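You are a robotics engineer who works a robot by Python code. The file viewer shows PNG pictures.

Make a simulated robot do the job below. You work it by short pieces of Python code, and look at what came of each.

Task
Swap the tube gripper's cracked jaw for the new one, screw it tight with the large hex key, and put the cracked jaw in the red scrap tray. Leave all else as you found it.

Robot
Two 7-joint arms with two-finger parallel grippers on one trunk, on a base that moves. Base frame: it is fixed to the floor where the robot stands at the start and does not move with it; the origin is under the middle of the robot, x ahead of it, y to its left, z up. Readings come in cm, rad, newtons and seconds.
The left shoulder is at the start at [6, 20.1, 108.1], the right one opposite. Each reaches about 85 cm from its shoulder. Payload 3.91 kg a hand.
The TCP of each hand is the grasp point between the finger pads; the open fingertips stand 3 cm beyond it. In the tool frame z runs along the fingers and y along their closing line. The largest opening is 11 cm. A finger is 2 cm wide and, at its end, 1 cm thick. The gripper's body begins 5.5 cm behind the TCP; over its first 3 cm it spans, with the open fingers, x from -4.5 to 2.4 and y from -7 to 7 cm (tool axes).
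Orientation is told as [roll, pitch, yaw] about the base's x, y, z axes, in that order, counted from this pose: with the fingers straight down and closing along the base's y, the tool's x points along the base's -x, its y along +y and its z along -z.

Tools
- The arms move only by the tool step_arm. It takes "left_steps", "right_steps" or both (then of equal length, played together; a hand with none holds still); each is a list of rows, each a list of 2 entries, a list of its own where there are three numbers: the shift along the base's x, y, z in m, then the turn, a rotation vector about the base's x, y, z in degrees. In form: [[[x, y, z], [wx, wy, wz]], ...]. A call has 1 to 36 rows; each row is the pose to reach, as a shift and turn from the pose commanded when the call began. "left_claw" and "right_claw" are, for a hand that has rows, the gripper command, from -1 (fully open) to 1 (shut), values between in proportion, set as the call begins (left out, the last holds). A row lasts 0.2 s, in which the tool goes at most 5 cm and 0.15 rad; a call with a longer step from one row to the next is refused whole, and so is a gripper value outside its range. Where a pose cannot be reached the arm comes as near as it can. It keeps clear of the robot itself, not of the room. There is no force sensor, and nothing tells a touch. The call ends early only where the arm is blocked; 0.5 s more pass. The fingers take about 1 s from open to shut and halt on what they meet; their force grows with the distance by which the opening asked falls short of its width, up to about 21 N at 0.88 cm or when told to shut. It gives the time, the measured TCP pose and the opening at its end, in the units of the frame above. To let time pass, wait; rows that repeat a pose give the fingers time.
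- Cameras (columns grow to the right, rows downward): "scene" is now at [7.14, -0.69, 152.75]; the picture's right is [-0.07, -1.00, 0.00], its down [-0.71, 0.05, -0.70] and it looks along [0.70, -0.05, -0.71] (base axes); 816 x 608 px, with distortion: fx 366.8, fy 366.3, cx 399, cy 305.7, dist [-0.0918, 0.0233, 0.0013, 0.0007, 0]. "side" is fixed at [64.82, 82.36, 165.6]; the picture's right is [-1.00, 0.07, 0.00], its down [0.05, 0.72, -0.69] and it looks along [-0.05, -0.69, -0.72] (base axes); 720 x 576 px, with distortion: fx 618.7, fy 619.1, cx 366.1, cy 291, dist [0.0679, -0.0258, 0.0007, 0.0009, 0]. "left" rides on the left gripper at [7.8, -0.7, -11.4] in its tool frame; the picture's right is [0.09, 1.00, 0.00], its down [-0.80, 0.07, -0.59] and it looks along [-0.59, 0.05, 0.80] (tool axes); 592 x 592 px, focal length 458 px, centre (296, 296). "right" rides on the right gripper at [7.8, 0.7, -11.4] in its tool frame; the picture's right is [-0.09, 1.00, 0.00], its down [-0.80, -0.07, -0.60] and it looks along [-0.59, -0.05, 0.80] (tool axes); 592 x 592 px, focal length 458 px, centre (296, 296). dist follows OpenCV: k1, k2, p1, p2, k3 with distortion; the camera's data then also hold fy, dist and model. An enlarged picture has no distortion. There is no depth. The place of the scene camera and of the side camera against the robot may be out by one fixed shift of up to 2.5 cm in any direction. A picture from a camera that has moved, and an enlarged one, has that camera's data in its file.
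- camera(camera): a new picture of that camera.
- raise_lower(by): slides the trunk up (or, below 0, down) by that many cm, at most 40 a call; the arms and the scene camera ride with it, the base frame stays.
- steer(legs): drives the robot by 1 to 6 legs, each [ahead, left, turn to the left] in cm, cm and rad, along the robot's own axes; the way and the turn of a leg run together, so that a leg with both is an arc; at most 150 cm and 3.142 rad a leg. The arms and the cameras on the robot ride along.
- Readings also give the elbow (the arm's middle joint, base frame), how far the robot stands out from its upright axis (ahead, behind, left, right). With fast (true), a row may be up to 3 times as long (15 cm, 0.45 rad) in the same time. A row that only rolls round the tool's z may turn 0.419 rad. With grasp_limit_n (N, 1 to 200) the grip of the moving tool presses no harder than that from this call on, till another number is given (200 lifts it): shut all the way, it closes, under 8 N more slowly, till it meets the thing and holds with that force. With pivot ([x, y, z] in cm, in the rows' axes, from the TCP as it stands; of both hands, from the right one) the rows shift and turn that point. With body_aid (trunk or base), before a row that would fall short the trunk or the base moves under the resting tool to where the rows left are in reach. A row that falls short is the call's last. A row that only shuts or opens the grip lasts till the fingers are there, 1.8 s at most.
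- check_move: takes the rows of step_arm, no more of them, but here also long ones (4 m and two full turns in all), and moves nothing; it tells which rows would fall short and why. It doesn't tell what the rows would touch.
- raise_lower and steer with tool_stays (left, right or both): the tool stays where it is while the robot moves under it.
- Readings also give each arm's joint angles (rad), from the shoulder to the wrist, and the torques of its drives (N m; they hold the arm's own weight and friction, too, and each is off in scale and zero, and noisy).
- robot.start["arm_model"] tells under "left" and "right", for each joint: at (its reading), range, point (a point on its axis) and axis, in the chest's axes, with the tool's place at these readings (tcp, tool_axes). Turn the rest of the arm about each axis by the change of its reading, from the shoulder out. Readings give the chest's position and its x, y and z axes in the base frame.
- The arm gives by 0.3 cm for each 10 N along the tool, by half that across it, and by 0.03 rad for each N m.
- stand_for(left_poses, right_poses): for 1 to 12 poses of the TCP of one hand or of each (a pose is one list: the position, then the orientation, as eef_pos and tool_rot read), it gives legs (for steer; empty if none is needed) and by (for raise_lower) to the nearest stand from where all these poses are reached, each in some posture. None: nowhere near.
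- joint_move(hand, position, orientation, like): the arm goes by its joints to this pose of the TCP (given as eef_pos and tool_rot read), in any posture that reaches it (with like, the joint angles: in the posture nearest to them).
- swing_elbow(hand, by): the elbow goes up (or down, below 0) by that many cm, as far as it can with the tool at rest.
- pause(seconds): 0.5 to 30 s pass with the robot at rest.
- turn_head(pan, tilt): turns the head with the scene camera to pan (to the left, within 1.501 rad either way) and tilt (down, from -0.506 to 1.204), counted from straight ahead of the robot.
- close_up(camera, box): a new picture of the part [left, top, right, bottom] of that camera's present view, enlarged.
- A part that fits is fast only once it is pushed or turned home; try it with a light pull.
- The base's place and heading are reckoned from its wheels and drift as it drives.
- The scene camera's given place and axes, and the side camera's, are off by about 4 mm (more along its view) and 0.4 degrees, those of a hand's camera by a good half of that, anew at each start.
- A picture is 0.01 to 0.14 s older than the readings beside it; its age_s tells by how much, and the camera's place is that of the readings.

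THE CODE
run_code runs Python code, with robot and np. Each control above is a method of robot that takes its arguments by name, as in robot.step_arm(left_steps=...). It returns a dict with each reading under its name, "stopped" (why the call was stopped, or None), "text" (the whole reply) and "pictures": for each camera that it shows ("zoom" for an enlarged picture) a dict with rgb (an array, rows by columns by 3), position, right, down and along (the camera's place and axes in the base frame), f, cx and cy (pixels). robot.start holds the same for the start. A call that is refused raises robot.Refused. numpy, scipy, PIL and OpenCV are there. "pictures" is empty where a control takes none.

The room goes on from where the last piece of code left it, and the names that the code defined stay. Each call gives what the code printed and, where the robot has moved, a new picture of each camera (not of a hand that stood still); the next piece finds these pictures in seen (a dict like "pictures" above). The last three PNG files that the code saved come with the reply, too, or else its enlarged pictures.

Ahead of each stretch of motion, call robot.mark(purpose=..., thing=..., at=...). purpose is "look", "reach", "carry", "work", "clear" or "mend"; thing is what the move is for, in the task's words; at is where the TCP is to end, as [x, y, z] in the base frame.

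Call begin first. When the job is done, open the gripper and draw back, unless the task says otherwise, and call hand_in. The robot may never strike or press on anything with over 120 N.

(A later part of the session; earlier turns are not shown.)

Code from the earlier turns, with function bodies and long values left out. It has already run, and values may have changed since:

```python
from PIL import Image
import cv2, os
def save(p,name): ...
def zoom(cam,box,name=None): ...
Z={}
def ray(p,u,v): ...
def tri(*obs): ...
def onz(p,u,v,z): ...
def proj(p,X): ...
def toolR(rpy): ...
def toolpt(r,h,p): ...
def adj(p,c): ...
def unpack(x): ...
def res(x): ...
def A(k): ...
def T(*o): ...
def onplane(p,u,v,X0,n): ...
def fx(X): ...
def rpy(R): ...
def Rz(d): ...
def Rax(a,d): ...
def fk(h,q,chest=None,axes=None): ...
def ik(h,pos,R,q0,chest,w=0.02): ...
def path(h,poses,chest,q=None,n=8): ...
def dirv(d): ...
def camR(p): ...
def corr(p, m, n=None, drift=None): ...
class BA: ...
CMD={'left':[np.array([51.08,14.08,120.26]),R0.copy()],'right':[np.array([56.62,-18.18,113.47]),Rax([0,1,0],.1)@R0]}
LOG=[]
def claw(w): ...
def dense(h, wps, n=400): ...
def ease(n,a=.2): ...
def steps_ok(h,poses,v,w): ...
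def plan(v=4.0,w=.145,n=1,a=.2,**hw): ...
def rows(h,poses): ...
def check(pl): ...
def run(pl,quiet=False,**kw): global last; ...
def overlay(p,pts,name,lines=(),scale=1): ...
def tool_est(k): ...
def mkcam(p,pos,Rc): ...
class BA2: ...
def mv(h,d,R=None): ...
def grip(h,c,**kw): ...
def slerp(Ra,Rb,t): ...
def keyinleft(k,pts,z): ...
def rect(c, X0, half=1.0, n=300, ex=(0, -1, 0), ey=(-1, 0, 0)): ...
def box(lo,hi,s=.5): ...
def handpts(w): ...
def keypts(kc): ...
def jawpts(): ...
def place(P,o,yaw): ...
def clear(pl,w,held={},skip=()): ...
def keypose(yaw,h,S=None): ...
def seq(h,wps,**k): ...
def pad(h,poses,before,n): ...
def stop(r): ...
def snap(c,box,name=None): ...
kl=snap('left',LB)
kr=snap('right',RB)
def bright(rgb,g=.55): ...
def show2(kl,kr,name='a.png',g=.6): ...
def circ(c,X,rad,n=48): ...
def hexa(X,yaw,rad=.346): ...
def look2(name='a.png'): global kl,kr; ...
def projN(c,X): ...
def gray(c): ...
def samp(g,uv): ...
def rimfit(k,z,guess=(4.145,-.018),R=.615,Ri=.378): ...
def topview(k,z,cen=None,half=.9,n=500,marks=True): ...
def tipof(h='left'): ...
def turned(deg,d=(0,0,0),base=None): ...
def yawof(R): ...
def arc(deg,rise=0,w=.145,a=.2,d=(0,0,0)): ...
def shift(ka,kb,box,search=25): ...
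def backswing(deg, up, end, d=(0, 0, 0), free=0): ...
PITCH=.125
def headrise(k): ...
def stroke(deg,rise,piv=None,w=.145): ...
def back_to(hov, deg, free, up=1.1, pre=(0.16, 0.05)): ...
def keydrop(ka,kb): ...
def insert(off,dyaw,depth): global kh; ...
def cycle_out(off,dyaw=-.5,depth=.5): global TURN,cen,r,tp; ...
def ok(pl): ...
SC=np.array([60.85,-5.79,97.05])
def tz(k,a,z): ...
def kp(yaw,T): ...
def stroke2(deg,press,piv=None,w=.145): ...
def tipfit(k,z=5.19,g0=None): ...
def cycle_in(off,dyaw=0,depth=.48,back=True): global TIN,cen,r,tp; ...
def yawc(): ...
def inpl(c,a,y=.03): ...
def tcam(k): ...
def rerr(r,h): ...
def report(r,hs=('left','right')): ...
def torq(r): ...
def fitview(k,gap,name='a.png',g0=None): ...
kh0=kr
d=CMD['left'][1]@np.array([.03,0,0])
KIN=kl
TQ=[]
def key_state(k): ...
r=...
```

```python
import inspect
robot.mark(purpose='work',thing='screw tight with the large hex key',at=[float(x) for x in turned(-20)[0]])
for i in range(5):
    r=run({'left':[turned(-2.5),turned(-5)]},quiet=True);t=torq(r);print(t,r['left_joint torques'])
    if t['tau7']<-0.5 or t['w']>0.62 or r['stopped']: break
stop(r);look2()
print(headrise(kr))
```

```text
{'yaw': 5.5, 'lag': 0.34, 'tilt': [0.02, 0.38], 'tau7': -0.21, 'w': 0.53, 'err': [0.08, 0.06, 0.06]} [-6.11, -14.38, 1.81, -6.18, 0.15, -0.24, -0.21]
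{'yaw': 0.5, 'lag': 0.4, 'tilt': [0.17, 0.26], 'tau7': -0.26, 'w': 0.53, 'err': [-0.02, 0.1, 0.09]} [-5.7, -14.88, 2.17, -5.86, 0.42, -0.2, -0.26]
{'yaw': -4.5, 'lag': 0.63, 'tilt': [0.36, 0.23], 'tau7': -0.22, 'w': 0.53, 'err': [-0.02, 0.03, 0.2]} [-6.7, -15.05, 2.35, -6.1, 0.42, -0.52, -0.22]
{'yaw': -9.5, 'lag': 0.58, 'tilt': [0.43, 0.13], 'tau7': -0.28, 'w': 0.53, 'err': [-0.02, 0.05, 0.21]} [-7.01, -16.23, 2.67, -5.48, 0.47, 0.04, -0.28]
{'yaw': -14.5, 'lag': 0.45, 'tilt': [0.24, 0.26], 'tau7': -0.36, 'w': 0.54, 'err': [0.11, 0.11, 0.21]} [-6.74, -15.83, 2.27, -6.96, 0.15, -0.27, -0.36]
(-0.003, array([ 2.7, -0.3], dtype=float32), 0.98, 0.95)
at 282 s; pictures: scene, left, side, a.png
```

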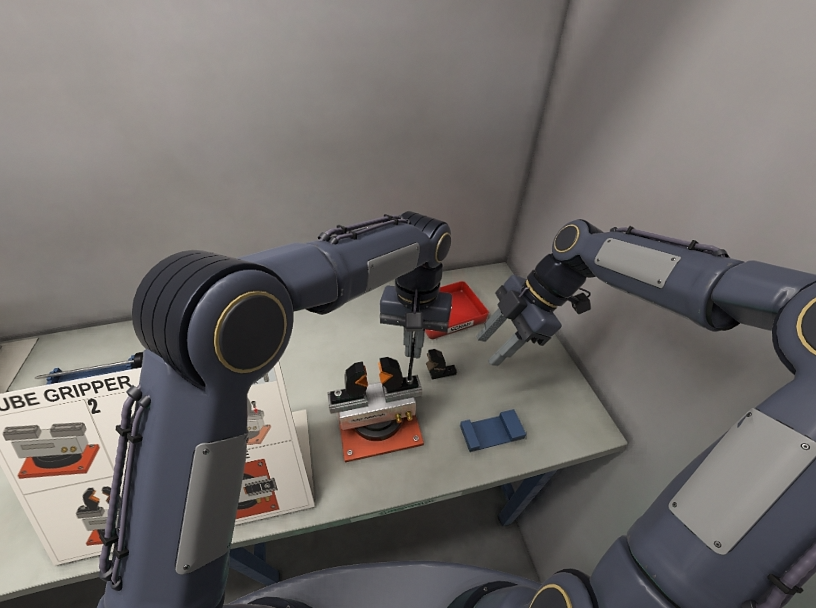

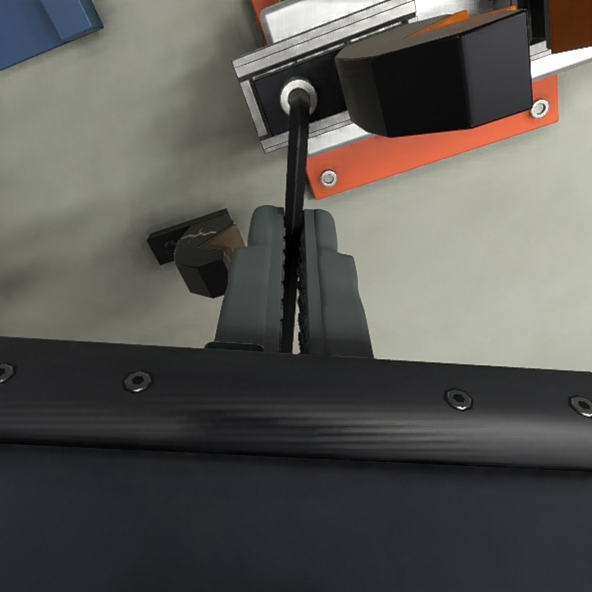

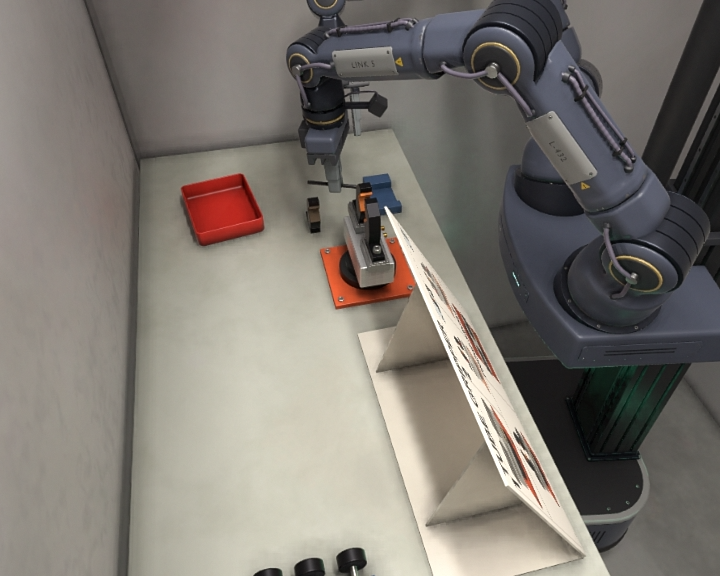

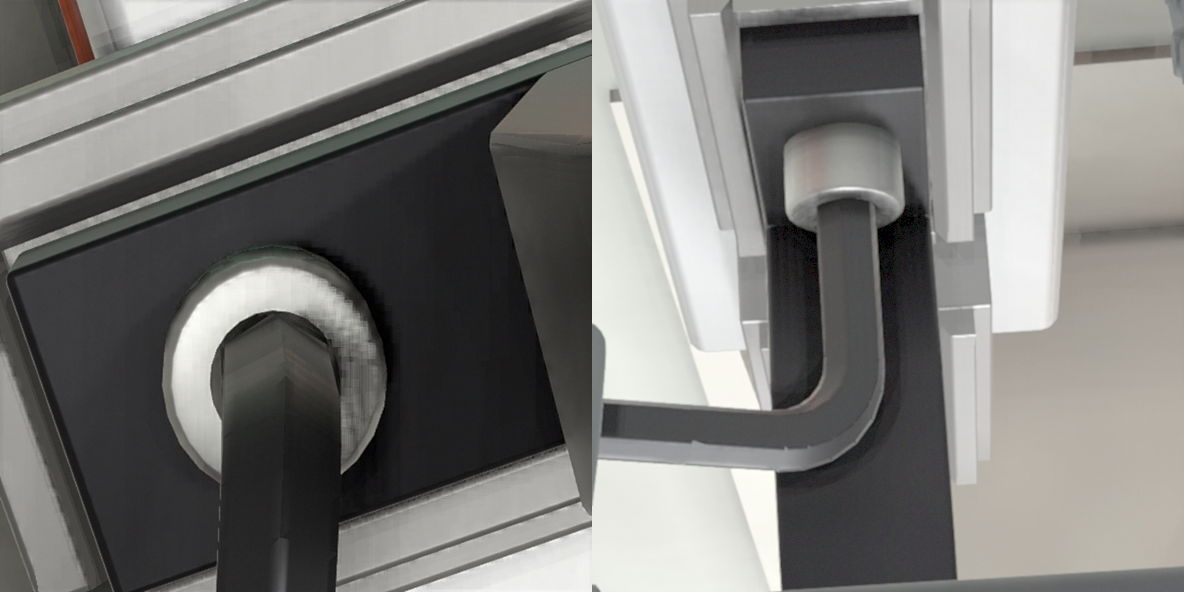

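```python
robot.mark(purpose='work',thing='screw tight with the large hex key',at=[float(x) for x in turned(-25)[0]])
for i in range(5):
    r=run({'left':[turned(-2.5),turned(-5)]},quiet=True);t=torq(r);print(t,r['left_joint torques'])
    if t['tau7']<-0.6 or t['w']>0.62 or r['stopped']: break
stop(r);look2()
print(headrise(kr))
```

```text
{'yaw': -19.5, 'lag': 0.5, 'tilt': [0.39, -0.1], 'tau7': -0.35, 'w': 0.54, 'err': [0.1, 0.05, 0.15]} [-7.43, -16.76, 2.71, -6.01, 0.47, -0.19, -0.35]
{'yaw': -24.5, 'lag': 0.7, 'tilt': [0.32, 0.01], 'tau7': -0.34, 'w': 0.54, 'err': [0.06, 0.04, 0.19]} [-7.19, -15.37, 2.58, -6.21, 0.46, -0.2, -0.34]
{'yaw': -29.5, 'lag': 0.56, 'tilt': [0.04, -0.05], 'tau7': -0.31, 'w': 0.54, 'err': [0.01, 0.07, 0.16]} [-6.89, -15.59, 3.15, -5.19, 0.68, -0.11, -0.31]
{'yaw': -34.5, 'lag': 0.55, 'tilt': [0.12, -0.33], 'tau7': -0.37, 'w': 0.54, 'err': [0.09, -0.06, 0.18]} [-7.37, -15.44, 3.24, -4.68, 0.65, 0.19, -0.37]
{'yaw': -39.5, 'lag': 0.76, 'tilt': [-0.04, -0.23], 'tau7': -0.43, 'w': 0.54, 'err': [0.12, 0.06, 0.26]} [-7.66, -15.01, 3.39, -6.05, 0.44, 0.09, -0.43]
(-0.01, array([ 2.2, -0.8], dtype=float32), 0.98, 0.87)
at 286 s; pictures: scene, left, side, a.png
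```

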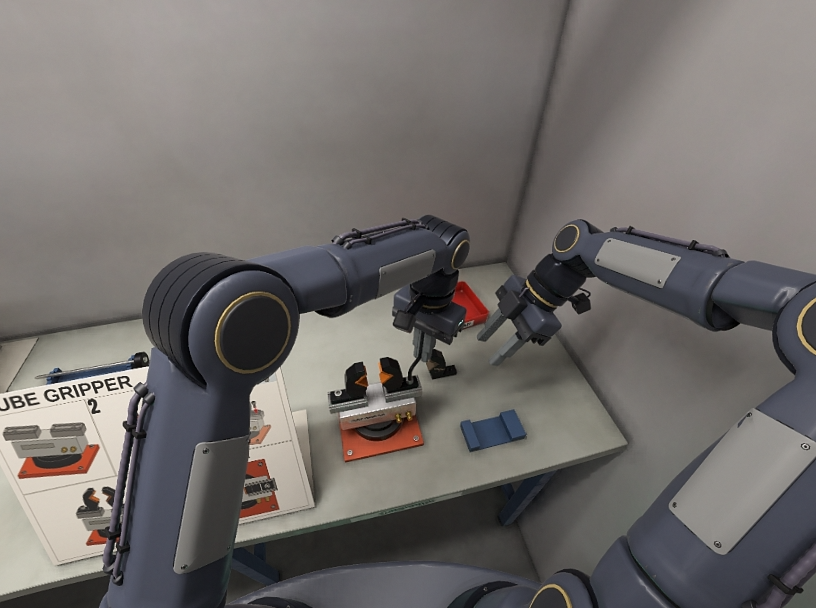

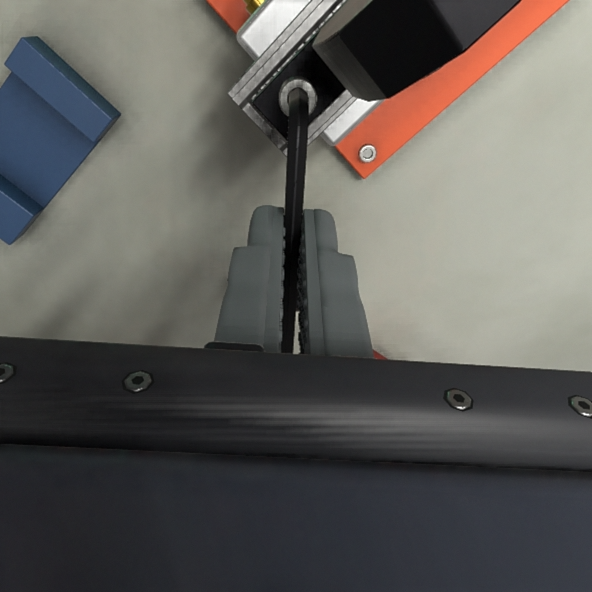

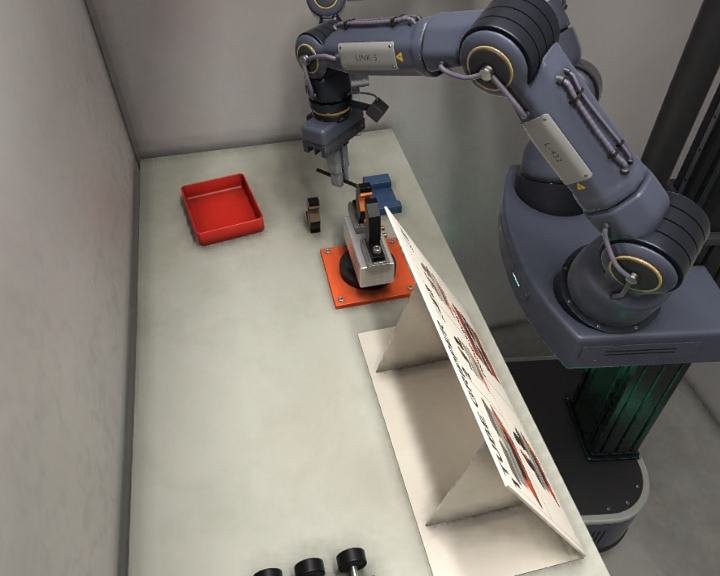

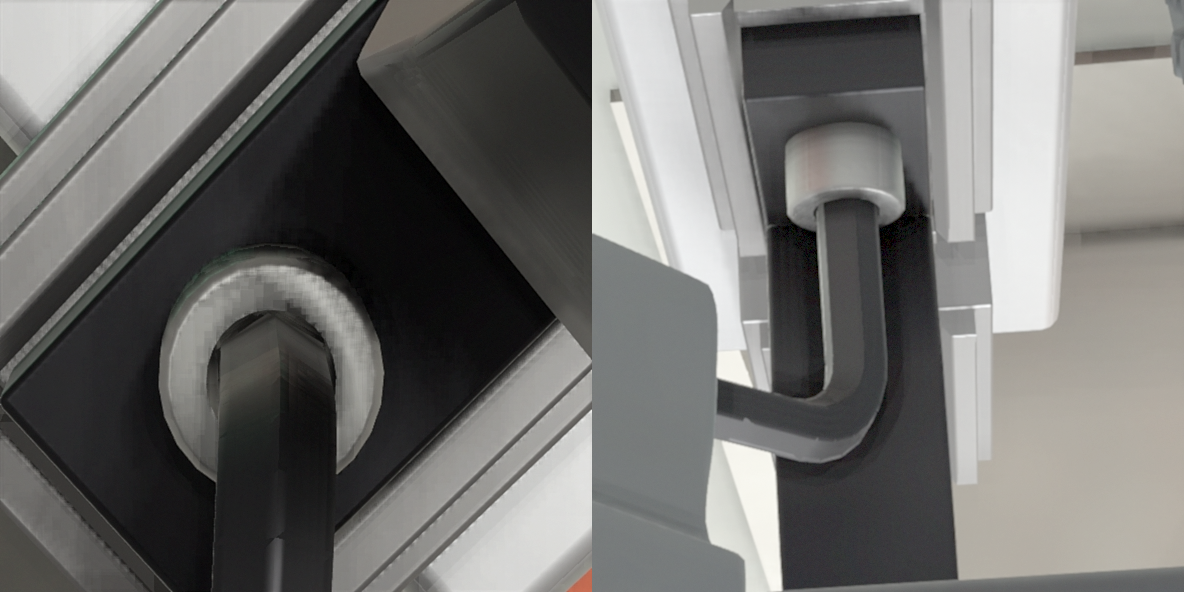

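```python
for i,(r,c) in enumerate(LOG):
    try:
        R=c['left'][1]
        if c['left'][0][2]<104: 
            tr=r['left_tool_rot']
            print(i,r.get('time',r.get('t')),'yaw',round(yawof(R),1),'meas',round(np.degrees(tr[2]),1),'z',round(c['left'][0][2],2),'tau7',r['left_joint torques'][6],'w',r['left_width'])
    except Exception as e: print(i,e,list(r))
```

```text
7 None yaw -165.0 meas -165.1 z 103.41 tau7 -0.02 w 0.52
8 None yaw -165.0 meas -165.1 z 102.46 tau7 -0.05 w 0.52
9 None yaw -165.0 meas -164.9 z 102.24 tau7 0.02 w 0.52
10 None yaw -165.0 meas -164.9 z 101.91 tau7 -0.02 w 0.53
11 None yaw -162.0 meas -162.1 z 101.94 tau7 0.04 w 0.52
12 None yaw -147.0 meas -147.3 z 101.94 tau7 0.05 w 0.52
13 None yaw -30.0 meas -29.9 z 101.98 tau7 -0.01 w 0.52
14 None yaw 39.0 meas 39.0 z 102.0 tau7 0.04 w 0.52
15 None yaw 157.5 meas 157.6 z 102.7 tau7 0.04 w 0.52
16 None yaw 157.5 meas 157.6 z 102.45 tau7 -0.02 w 0.52
17 None yaw 156.5 meas 156.6 z 101.95 tau7 -0.02 w 0.52
18 None yaw 39.0 meas 39.0 z 101.99 tau7 -0.01 w 0.52
19 None yaw 157.0 meas 157.3 z 102.54 tau7 -0.03 w 0.52
20 None yaw 156.5 meas 156.8 z 102.04 tau7 0.0 w 0.52
21 None yaw 39.0 meas 39.2 z 102.1 tau7 0.0 w 0.52
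22 None yaw 157.0 meas 156.9 z 102.62 tau7 -0.02 w 0.52
23 None yaw 156.5 meas 156.5 z 102.12 tau7 0.04 w 0.52
24 None yaw 39.0 meas 38.8 z 102.18 tau7 -0.06 w 0.52
25 None yaw 157.0 meas 157.1 z 102.7 tau7 -0.02 w 0.52
26 None yaw 156.5 meas 156.5 z 102.2 tau7 0.0 w 0.52
27 None yaw 39.0 meas 39.0 z 102.26 tau7 -0.02 w 0.52
28 None yaw 157.0 meas 157.0 z 102.79 tau7 0.02 w 0.52
29 None yaw 158.2 meas 158.1 z 102.32 tau7 -0.01 w 0.52
30 None yaw 39.0 meas 39.0 z 102.4 tau7 -0.02 w 0.52
31 None yaw 157.0 meas 157.2 z 102.87 tau7 0.02 w 0.52
32 None yaw 157.0 meas 157.2 z 102.4 tau7 0.07 w 0.52
33 None yaw 39.0 meas 39.3 z 102.48 tau7 0.0 w 0.52
58 None yaw 39.0 meas 38.8 z 103.68 tau7 -0.04 w 0.52
59 None yaw 37.0 meas 37.2 z 102.88 tau7 0.02 w 0.52
60 None yaw 37.0 meas 37.2 z 102.88 tau7 -0.02 w 0.52
61 None yaw 38.0 meas 38.0 z 102.4 tau7 -0.06 w 0.52
62 None yaw -40.0 meas -39.9 z 102.19 tau7 -0.13 w 0.52
63 None yaw 158.0 meas 158.0 z 102.24 tau7 -0.03 w 0.52
64 None yaw 40.0 meas 40.0 z 102.83 tau7 -0.07 w 0.52
65 None yaw 41.5 meas 41.4 z 102.71 tau7 -0.02 w 0.52
66 None yaw 41.5 meas 41.4 z 102.26 tau7 -0.06 w 0.52
67 None yaw 158.0 meas 157.9 z 102.18 tau7 0.03 w 0.52
68 None yaw 41.5 meas 41.1 z 102.66 tau7 -0.04 w 0.52
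69 None yaw 41.5 meas 41.3 z 102.23 tau7 -0.06 w 0.52
70 None yaw 158.0 meas 158.1 z 102.14 tau7 -0.04 w 0.52
71 None yaw 41.5 meas 41.4 z 102.62 tau7 -0.04 w 0.52
72 None yaw 41.5 meas 41.4 z 102.16 tau7 -0.07 w 0.52
73 None yaw 158.0 meas 158.0 z 102.07 tau7 -0.03 w 0.52
74 None yaw 41.5 meas 41.7 z 102.53 tau7 -0.04 w 0.52
75 None yaw 41.5 meas 41.7 z 102.5 tau7 0.0 w 0.52
76 None yaw 41.5 meas 41.8 z 102.04 tau7 -0.06 w 0.52
77 None yaw 158.0 meas 157.9 z 101.96 tau7 -0.01 w 0.52
78 None yaw 41.5 meas 41.6 z 102.45 tau7 -0.02 w 0.52
79 None yaw 41.5 meas 41.6 z 102.02 tau7 -0.05 w 0.52
80 None yaw -118.5 meas -118.5 z 101.94 tau7 -0.05 w 0.52
81 None yaw -142.5 meas -142.5 z 101.94 tau7 -0.08 w 0.52
82 None yaw -154.5 meas -154.5 z 101.93 tau7 -0.02 w 0.52
83 None yaw -166.5 meas -166.3 z 101.93 tau7 -0.03 w 0.52
84 None yaw -178.5 meas -178.4 z 101.92 tau7 0.02 w 0.52
85 None yaw 169.5 meas 169.5 z 101.92 tau7 -0.09 w 0.52
86 None yaw 158.5 meas 158.7 z 101.91 tau7 -0.08 w 0.52
87 None yaw 41.5 meas 41.2 z 102.4 tau7 -0.05 w 0.52
88 None yaw 41.5 meas 41.1 z 103.3 tau7 -0.02 w 0.52
89 None yaw 41.5 meas 41.5 z 102.67 tau7 -0.09 w 0.52
90 None yaw 41.5 meas 41.5 z 102.48 tau7 -0.06 w 0.52
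91 None yaw 41.5 meas 41.5 z 102.48 tau7 -0.07 w 0.52
92 None yaw 41.5 meas 41.5 z 102.2 tau7 -0.05 w 0.52
93 None yaw 41.5 meas 41.5 z 101.85 tau7 -0.06 w 0.52
94 None yaw 27.5 meas 27.3 z 101.84 tau7 -0.06 w 0.52
95 None yaw 19.5 meas 19.8 z 101.84 tau7 -0.23 w 0.53
96 None yaw 16.5 meas 17.0 z 101.84 tau7 -0.24 w 0.53
97 None yaw 13.5 meas 13.6 z 101.84 tau7 -0.21 w 0.53
98 None yaw 10.5 meas 10.9 z 101.84 tau7 -0.22 w 0.53
99 None yaw 5.5 meas 5.8 z 101.84 tau7 -0.21 w 0.53
100 None yaw 0.5 meas 0.9 z 101.84 tau7 -0.26 w 0.53
101 None yaw -4.5 meas -3.8 z 101.84 tau7 -0.22 w 0.53
102 None yaw -9.5 meas -8.9 z 101.84 tau7 -0.28 w 0.53
103 None yaw -14.5 meas -14.0 z 101.84 tau7 -0.36 w 0.54
104 None yaw -19.5 meas -19.0 z 101.84 tau7 -0.35 w 0.54
105 None yaw -24.5 meas -23.8 z 101.84 tau7 -0.34 w 0.54
106 None yaw -29.5 meas -28.9 z 101.84 tau7 -0.31 w 0.54
107 None yaw -34.5 meas -33.9 z 101.84 tau7 -0.37 w 0.54
108 None yaw -39.5 meas -38.7 z 101.84 tau7 -0.43 w 0.54
at 286 s; pictures: none, as the robot has not moved
```

```python
pl=arc(-60);clear(pl,{'left':.6,'right':4.5})
robot.mark(purpose='work',thing='screw tight with the large hex key',at=[float(x) for x in turned(-35)[0]])
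for i in range(5):
    r=run({'left':[turned(-3.5),turned(-7)]},quiet=True);t=torq(r);print(t,r['left_joint torques'])
    if t['tau7']<-0.65 or t['w']>0.6 or r['stopped']: break
stop(r);look2()
print(headrise(kr))
```

```text
left-slide [3.5, 3.5, 3.5, 3.5, 3.6, 3.6, 3.5, 3.5, 3.5]
left-jawR [3.0, 3.0, 3.0, 3.1, 3.1, 3.2, 3.1, 3.1, 3.0]
{'yaw': -46.5, 'lag': 0.54, 'tilt': [0.58, -0.39], 'tau7': -0.4, 'w': 0.55, 'err': [0.09, 0.05, 0.19]} [-8.01, -15.56, 4.06, -4.98, 0.97, 0.0, -0.4]
{'yaw': -53.5, 'lag': 0.76, 'tilt': [0.41, -0.12], 'tau7': -0.46, 'w': 0.56, 'err': [0.15, 0.09, 0.17]} [-7.0, -15.04, 3.62, -5.06, 0.76, 0.44, -0.46]
{'yaw': -60.5, 'lag': 1.05, 'tilt': [0.18, -0.36], 'tau7': -0.44, 'w': 0.57, 'err': [0.27, 0.04, 0.25]} [-8.26, -15.4, 3.85, -4.18, 0.99, 0.46, -0.44]
{'yaw': -67.5, 'lag': 0.7, 'tilt': [0.12, -0.51], 'tau7': -0.46, 'w': 0.58, 'err': [0.3, -0.1, 0.28]} [-6.82, -14.57, 3.65, -4.0, 0.92, 1.08, -0.46]
{'yaw': -74.5, 'lag': 0.6, 'tilt': [-0.16, -0.58], 'tau7': -0.47, 'w': 0.6, 'err': [0.35, -0.02, 0.22]} [-6.44, -15.1, 3.69, -2.98, 0.91, 1.35, -0.47]
(-0.16, array([  1.2, -13.3], dtype=float32), 0.98, 0.7)
at 290 s; pictures: scene, left, side, a.png
```

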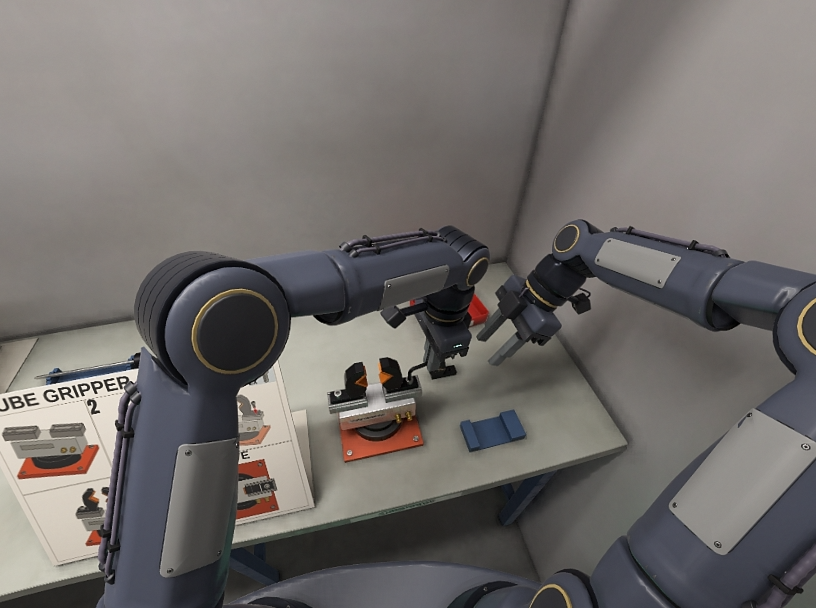

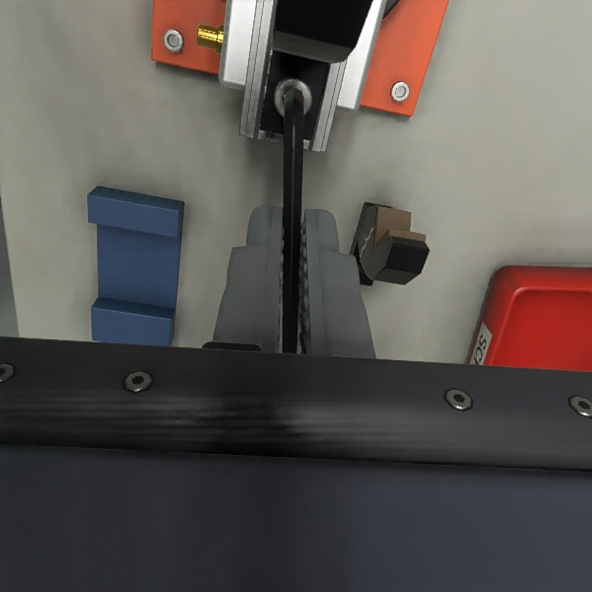

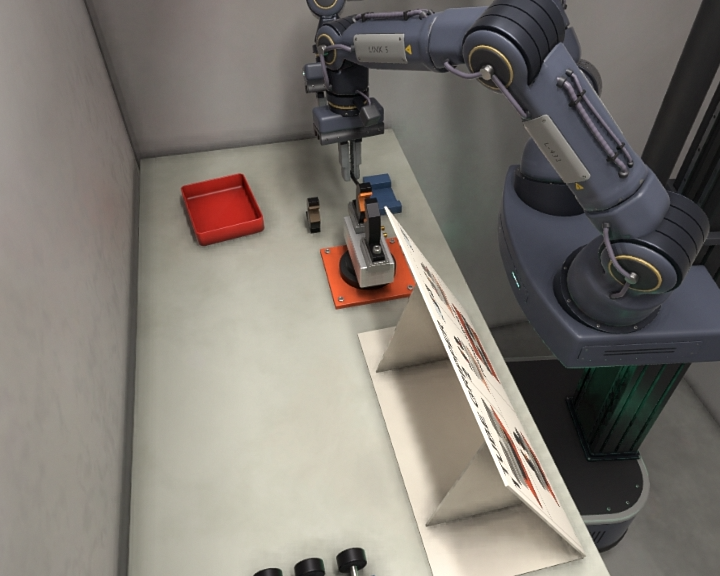

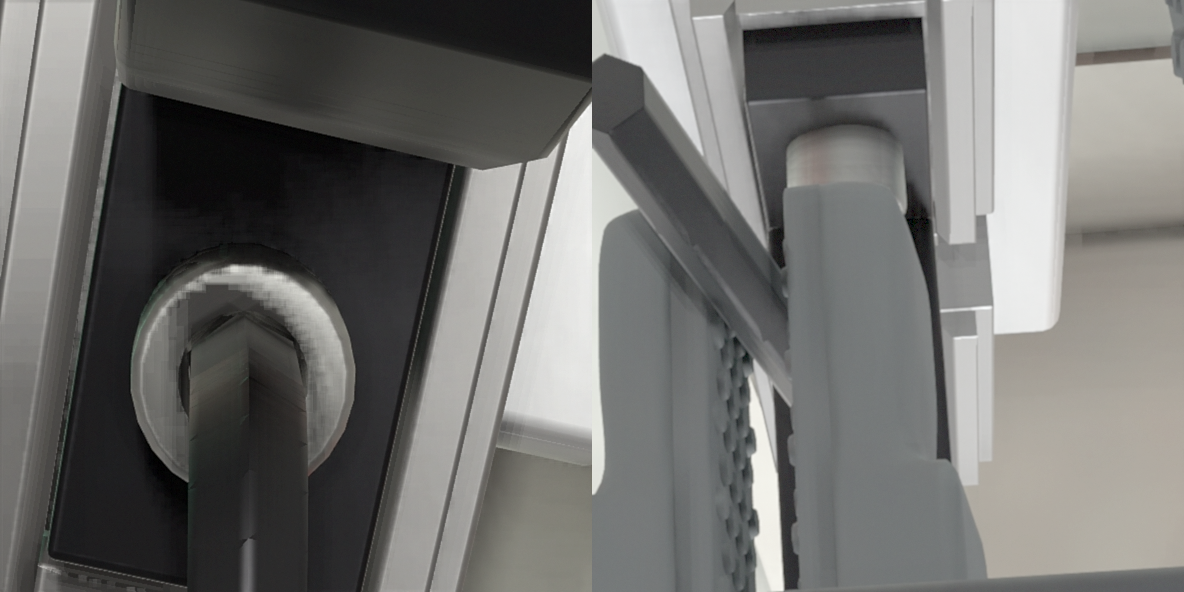

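```python
print([k for k in Z if k[0] in 'sd'])
ims=[cv2.resize(Z[k]['rgb'],(400,300)) for k in Z if k[0]=='s'][:12]
while len(ims)%4: ims.append(np.zeros((300,400,3),np.uint8))
Image.fromarray(np.vstack([np.hstack(ims[i:i+4]) for i in range(0,len(ims),4)])).save('b.png')
ks=[k for k in Z if k[0]=='l'][-5:]
print(ks)
Image.fromarray(np.hstack([bright(Z[k]['rgb'],.6)[220:520,110:410] for k in ks])).resize((2000,400),Image.LANCZOS).save('c.png')
```

```text
['s1', 's2', 'd1', 's3', 'd2', 's4', 's5', 's6', 'd3', 'd4', 'd5', 's7', 's8', 's9', 's10', 'd6', 'd7', 's12', 's13', 's14', 's15', 's16', 'd8', 'd9', 's17', 's18', 's19', 's20', 's21', 's22', 'd10', 's23', 's24', 'd11', 's25']
['l75', 'l76', 'l77', 'l78', 'l79']
at 290 s; pictures: b.png, c.png
```

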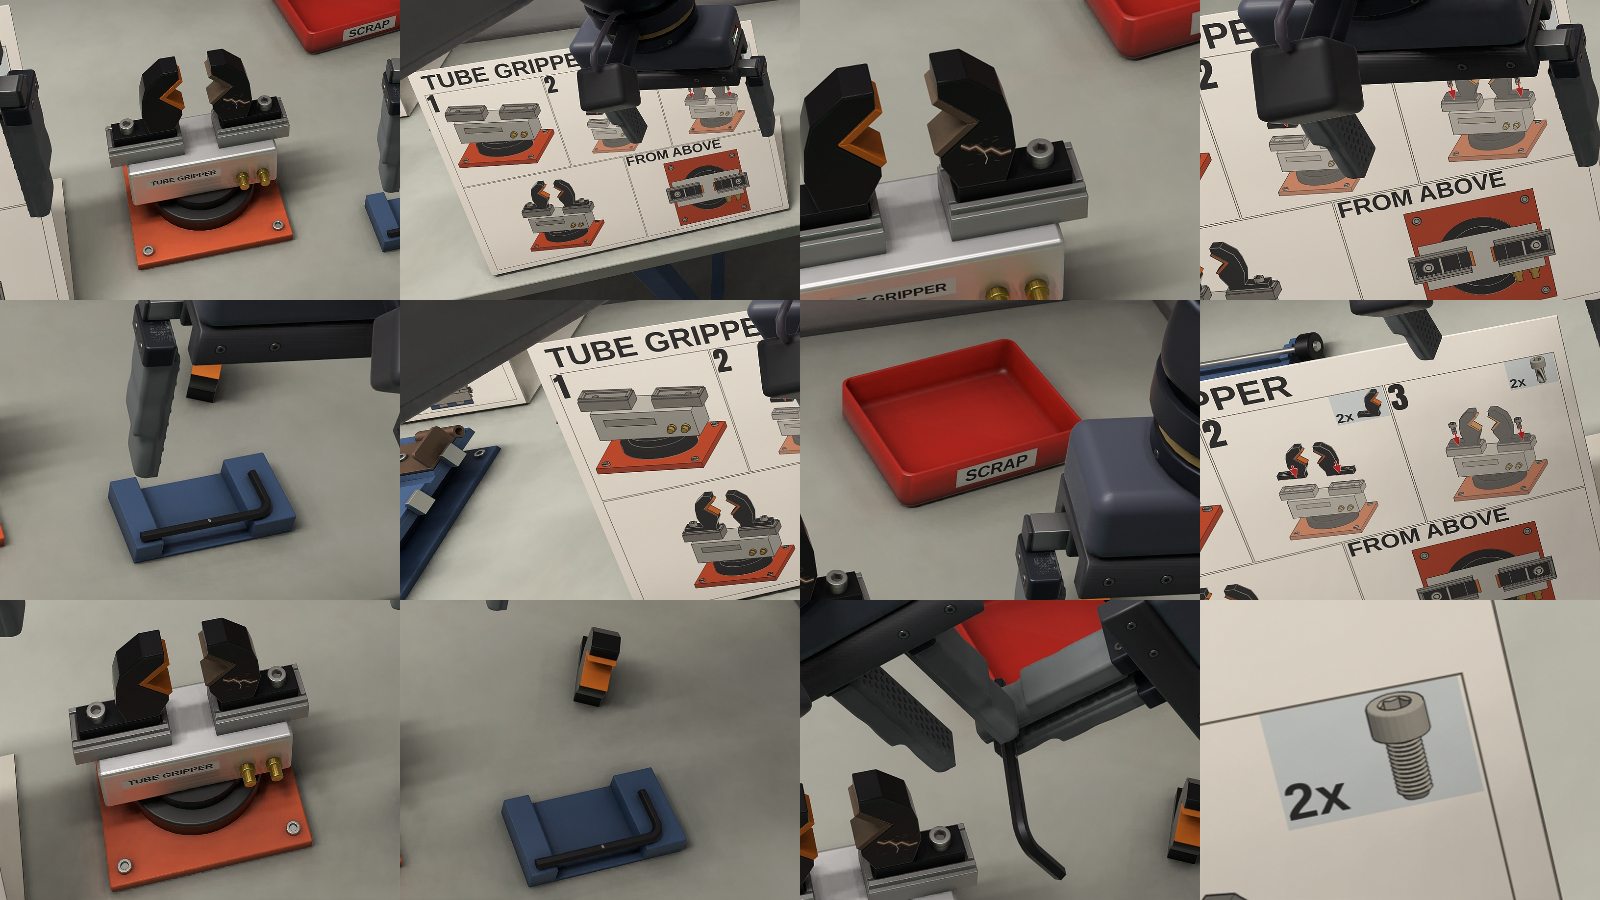

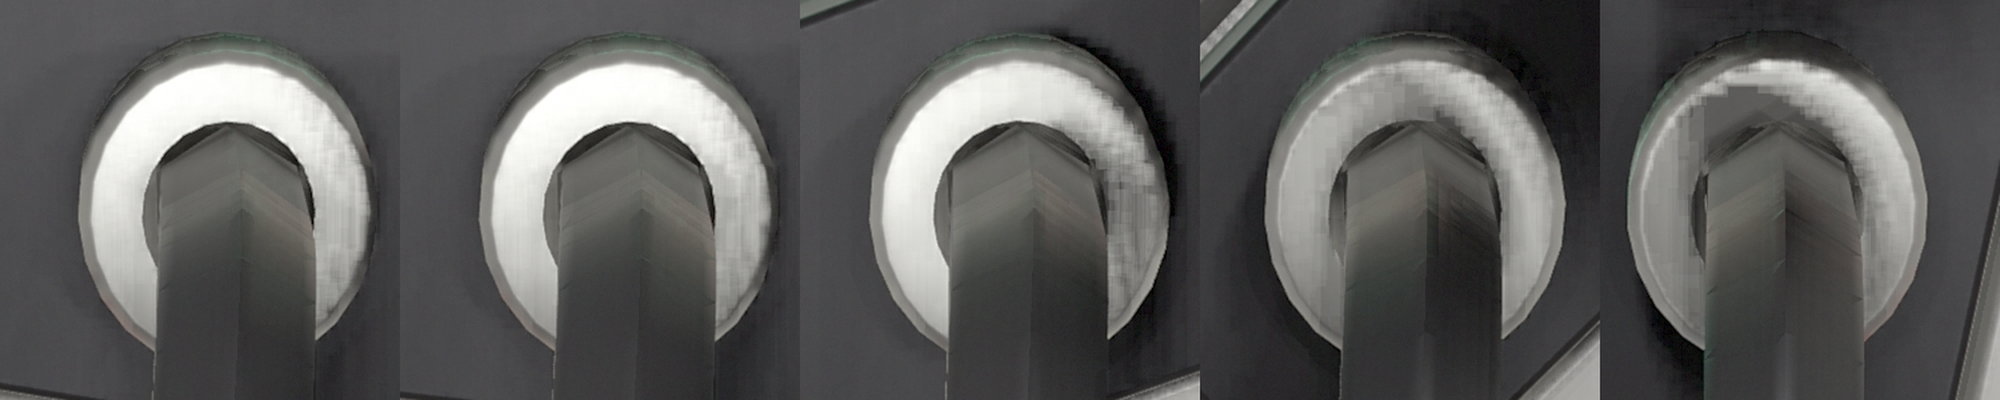

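```python
T0=tipof().copy();print(T0,SC)
def kpo(yaw,off):
    p,R=kp(yaw,T0);return p+off*dirv(yaw-90),R
print(kpo(-74.5,0)[0],CMD['left'][0],dirv(-164.5))
YAW=-74.5;OFF=0
robot.mark(purpose='work',thing='screw tight with the large hex key',at=[float(x) for x in kpo(-100,.3)[0]])
for i in range(4):
    o2=min(OFF+.1,.3)
    r=run({'left':[kpo(YAW-3,(OFF+o2)/2),kpo(YAW-6,o2)]},quiet=True);YAW-=6;OFF=o2
    t=torq(r);print(t,r['left_joint torques'])
    if t['tau7']<-0.7 or t['w']>0.68 or r['stopped']: break
stop(r);look2()
```

```text
[60.875 -5.626 96.431] [60.85 -5.79 97.05]
[ 61.963  -9.847 101.842] [ 61.963  -9.847 101.842] [-0.964 -0.267  0.   ]
{'yaw': -80.5, 'lag': 0.9, 'tilt': [-0.11, -0.89], 'tau7': -0.39, 'w': 0.61, 'err': [0.44, -0.03, 0.29]} [-7.69, -14.65, 4.18, -2.38, 1.25, 1.73, -0.39]
{'yaw': -86.5, 'lag': 0.83, 'tilt': [0.08, -0.79], 'tau7': -0.43, 'w': 0.59, 'err': [0.5, -0.1, 0.17]} [-7.69, -14.64, 4.62, -2.15, 1.5, 1.48, -0.43]
{'yaw': -92.5, 'lag': 0.39, 'tilt': [-0.24, -1.02], 'tau7': -0.35, 'w': 0.55, 'err': [0.49, -0.26, 0.31]} [-7.51, -14.47, 4.07, -1.26, 1.64, 2.37, -0.35]
{'yaw': -98.5, 'lag': 0.96, 'tilt': [-0.21, -0.89], 'tau7': -0.4, 'w': 0.56, 'err': [0.66, -0.22, 0.23]} [-7.49, -14.04, 4.82, -1.02, 1.77, 2.74, -0.4]
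at 293 s; pictures: scene, left, side, a.png
```

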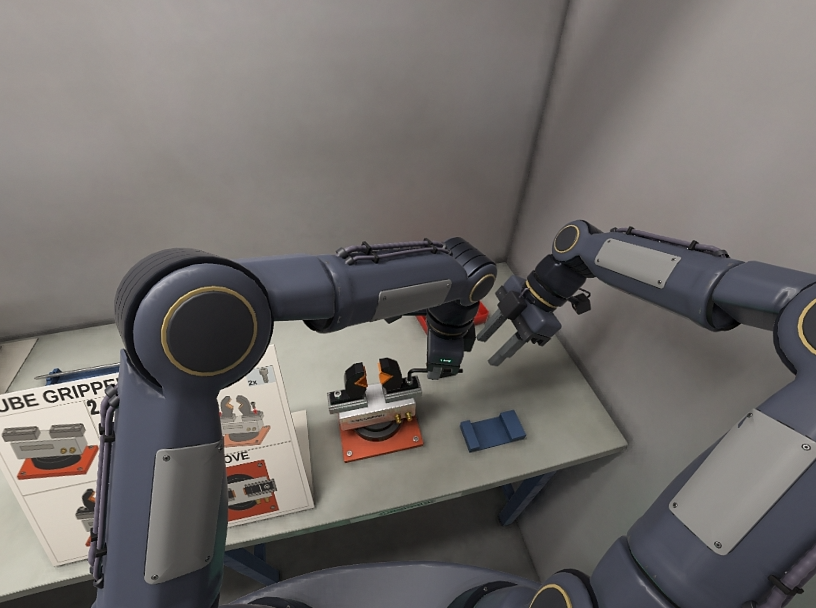

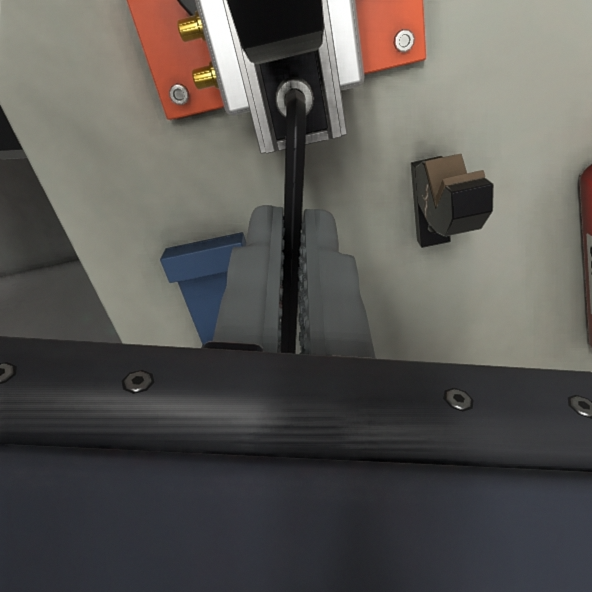

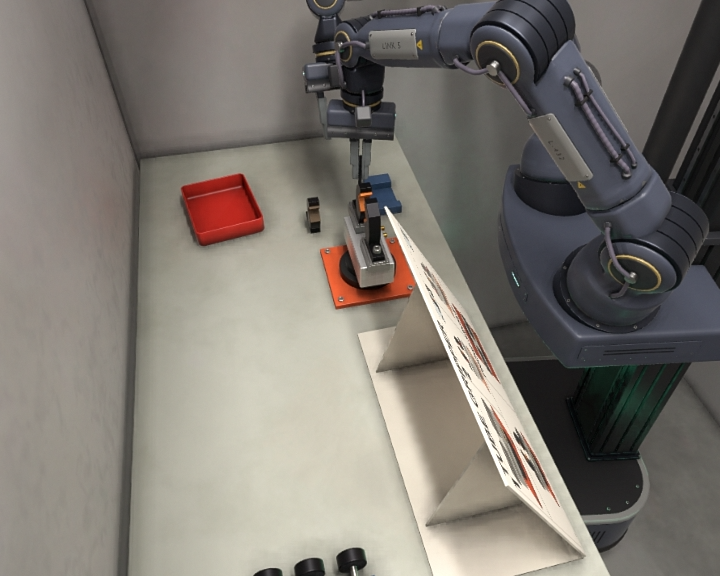

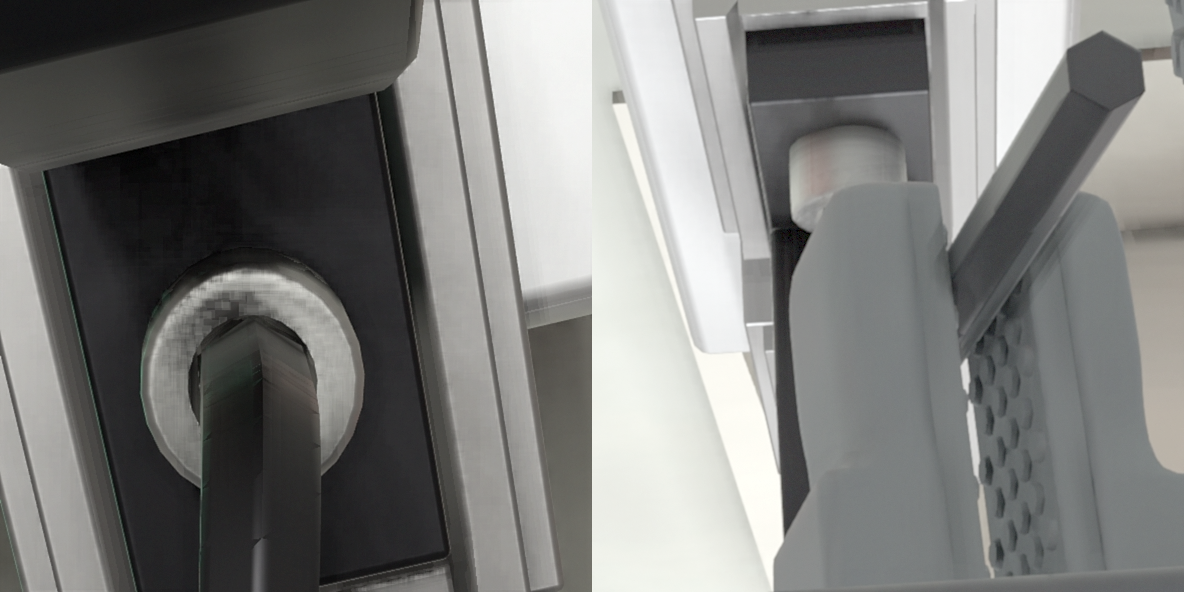

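```python
am=robot.start['arm_model']['left'];print(am)
r=last;print({k:v for k,v in r.items() if k not in('pictures','text')})
for i in list(range(62,64))+list(range(79,87))+list(range(93,len(LOG))):
    rr,c=LOG[i];print(i,round(yawof(c['left'][1]),1),rr['left_joint torques'],np.round(np.array(rr['left_eef_pos'])-c['left'][0],2))
```

```text
{'at': [-0.57718, 0.0836, -0.04503, 1.64846, -0.29706, 1.59139, 0.55222], 'range': [[-2.25147, 2.25147], [-1.46608, 2.05949], [-2.56563, 2.56563], [0.03491, 2.6529], [-2.86234, 2.86234], [-2.00713, 2.00713], [-3.00197, 3.00197]], 'point': [[5.88, 14.63, -15.09], [5.86, 20.15, 0.03], [6.56, 23.18, 9.68], [8.19, 30.25, 32.2], [16.68, 25.01, 32.42], [34.73, 13.87, 32.88], [34.74, 13.87, 25.88]], 'axis': [[-0.0012, 0.343, 0.9394], [0.546, 0.7872, -0.2867], [-0.0688, -0.299, -0.9518], [0.5079, 0.8107, -0.2913], [-0.8508, 0.5251, -0.022], [0.5252, 0.851, 0.0014], [-0.0018, -0.0004, 1.0]], 'slides': [False, False, False, False, False, False, False], 'tcp': [34.77, 13.88, 12.38], 'tool_axes': [[-1.0, 0.0008, -0.0018], [0.0008, 1.0, 0.0005], [0.0018, 0.0004, -1.0]]}
{'stopped': None, 'clock': 293.1, 'left_eef_pos': [60.52, -10.1, 102.07], 'left_tool_rot': [0.016, 0.091, -1.701], 'left_width': 0.56, 'left_joint angles': [-0.663, 0.894, 0.152, 1.321, -0.471, 1.271, -0.71], 'left_joint torques': [-7.49, -14.04, 4.82, -1.02, 1.77, 2.74, -0.4], 'left_elbow': [42.66, 12.32, 133.41], 'right_eef_pos': [63.37, -21.11, 103.61], 'right_tool_rot': [0.002, -0.523, 1.734], 'right_width': 4.47, 'right_joint angles': [0.449, 0.496, 0.443, 1.566, -0.047, 1.211, -1.745], 'right_joint torques': [-4.28, -13.33, 3.31, -4.73, 0.69, 0.06, -0.1], 'right_elbow': [36.55, -36.77, 133.2], "left joints allow a turn about the tool's z of": [2.618, -4.712], 'trunk travel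 left (down, up)': [-52.5, 6.5], 'robot x, y, heading': [16.0, 0.14, -0.002], 'stands out': [54.2, 28.7, 29.7, 44.2], 'chest position': [16.36, 0.02, 107.98], 'chest axes': [[1.0, 0.0002, -0.0036], [-0.0002, 1.0, 0.0015], [0.0036, -0.0015, 1.0]], 'head pan, tilt': [-0.068, 0.787]}
62 -40.0 [-4.28, -13.89, 0.64, -5.07, -0.33, 0.24, -0.13] [ 0.   -0.05  0.29]
63 158.0 [-3.39, -13.52, 2.94, -5.48, -0.56, -0.5, -0.03] [ 0.02 -0.    0.27]
79 41.5 [-3.98, -13.32, 0.32, -6.06, 0.05, -0.12, -0.05] [-0.02 -0.08  0.18]
80 -118.5 [-3.55, -15.54, 2.01, -6.06, -0.51, 0.34, -0.05] [ 0.06 -0.08  0.12]
81 -142.5 [-3.85, -14.34, 3.04, -6.16, -0.17, 0.04, -0.08] [-0.1  -0.12  0.09]
82 -154.5 [-3.24, -13.32, 2.52, -5.71, -0.45, 0.06, -0.02] [-0.1  -0.11  0.15]
83 -166.5 [-3.47, -13.47, 2.79, -4.77, -0.25, -0.03, -0.03] [-0.   -0.07  0.09]
84 -178.5 [-3.86, -13.25, 2.16, -6.04, -0.88, -0.27, 0.02] [-0.04 -0.09  0.12]
85 169.5 [-3.18, -11.85, 2.3, -5.56, -0.75, -0.13, -0.09] [-0.07 -0.06  0.12]
86 158.5 [-3.33, -13.54, 3.03, -4.92, -0.6, 0.03, -0.08] [-0.09  0.04  0.05]
93 41.5 [-4.22, -13.51, 0.61, -6.04, 0.05, -0.02, -0.06] [-0.03 -0.08  0.03]
94 27.5 [-4.08, -13.9, 0.62, -6.69, -0.06, -0.13, -0.06] [-0.08 -0.1   0.09]
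95 19.5 [-4.21, -14.18, 0.98, -5.78, -0.13, -0.46, -0.23] [-0.06  0.03  0.31]
96 16.5 [-5.04, -13.67, 1.24, -6.01, -0.04, -0.05, -0.24] [-0.03  0.02  0.17]
97 13.5 [-4.9, -14.63, 1.09, -6.5, 0.03, -0.67, -0.21] [ 0.06 -0.    0.22]
98 10.5 [-4.71, -15.01, 1.33, -6.12, 0.04, -0.73, -0.22] [-0.19 -0.    0.14]
99 5.5 [-6.11, -14.38, 1.81, -6.18, 0.15, -0.24, -0.21] [0.08 0.06 0.06]
100 0.5 [-5.7, -14.88, 2.17, -5.86, 0.42, -0.2, -0.26] [-0.02  0.1   0.09]
101 -4.5 [-6.7, -15.05, 2.35, -6.1, 0.42, -0.52, -0.22] [-0.02  0.03  0.2 ]
102 -9.5 [-7.01, -16.23, 2.67, -5.48, 0.47, 0.04, -0.28] [-0.02  0.05  0.21]
103 -14.5 [-6.74, -15.83, 2.27, -6.96, 0.15, -0.27, -0.36] [0.11 0.11 0.21]
104 -19.5 [-7.43, -16.76, 2.71, -6.01, 0.47, -0.19, -0.35] [0.1  0.05 0.15]
105 -24.5 [-7.19, -15.37, 2.58, -6.21, 0.46, -0.2, -0.34] [0.06 0.04 0.19]
106 -29.5 [-6.89, -15.59, 3.15, -5.19, 0.68, -0.11, -0.31] [0.01 0.07 0.16]
107 -34.5 [-7.37, -15.44, 3.24, -4.68, 0.65, 0.19, -0.37] [ 0.09 -0.06  0.18]
108 -39.5 [-7.66, -15.01, 3.39, -6.05, 0.44, 0.09, -0.43] [0.12 0.06 0.26]
109 -46.5 [-8.01, -15.56, 4.06, -4.98, 0.97, 0.0, -0.4] [0.09 0.05 0.19]
110 -53.5 [-7.0, -15.04, 3.62, -5.06, 0.76, 0.44, -0.46] [0.15 0.09 0.17]
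111 -60.5 [-8.26, -15.4, 3.85, -4.18, 0.99, 0.46, -0.44] [0.27 0.04 0.25]
112 -67.5 [-6.82, -14.57, 3.65, -4.0, 0.92, 1.08, -0.46] [ 0.3  -0.1   0.28]
113 -74.5 [-6.44, -15.1, 3.69, -2.98, 0.91, 1.35, -0.47] [ 0.35 -0.02  0.22]
114 -80.5 [-7.69, -14.65, 4.18, -2.38, 1.25, 1.73, -0.39] [ 0.44 -0.03  0.29]
115 -86.5 [-7.69, -14.64, 4.62, -2.15, 1.5, 1.48, -0.43] [ 0.5  -0.1   0.17]
116 -92.5 [-7.51, -14.47, 4.07, -1.26, 1.64, 2.37, -0.35] [ 0.49 -0.26  0.31]
117 -98.5 [-7.49, -14.04, 4.82, -1.02, 1.77, 2.74, -0.4] [ 0.66 -0.22  0.23]
at 293 s; pictures: none, as the robot has not moved
```

```python
pm=np.array(last['left_eef_pos'])-[-.05,-.08,.1];d=pm-T0;print('pad angle',np.degrees(np.arctan2(d[1],d[0])),'cmd',np.degrees(np.arctan2(*(kp(YAW,T0)[0]-T0)[1::-1])))
KL_T=kl
robot.mark(purpose='work',thing='ease off the hex key',at=[float(x) for x in kpo(-91,0)[0]])
r=run({'left':[kpo(YAW+1.5,.2),kpo(YAW+4.5,.07),kpo(YAW+7,0)]},quiet=True);YAW+=7;OFF=0
print(torq(r),r['left_joint torques'])
stop(r);look2()
```

```text
pad angle -93.97511632065498 cmd -99.55156449834973
{'yaw': -91.5, 'lag': -0.48, 'tilt': [-0.26, -0.16], 'tau7': 0.08, 'w': 0.5, 'err': [-0.14, 0.0, 0.24]} [-4.17, -14.53, 1.79, -4.94, 0.21, 0.65, 0.08]
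at 294 s; pictures: scene, left, side, a.png
```

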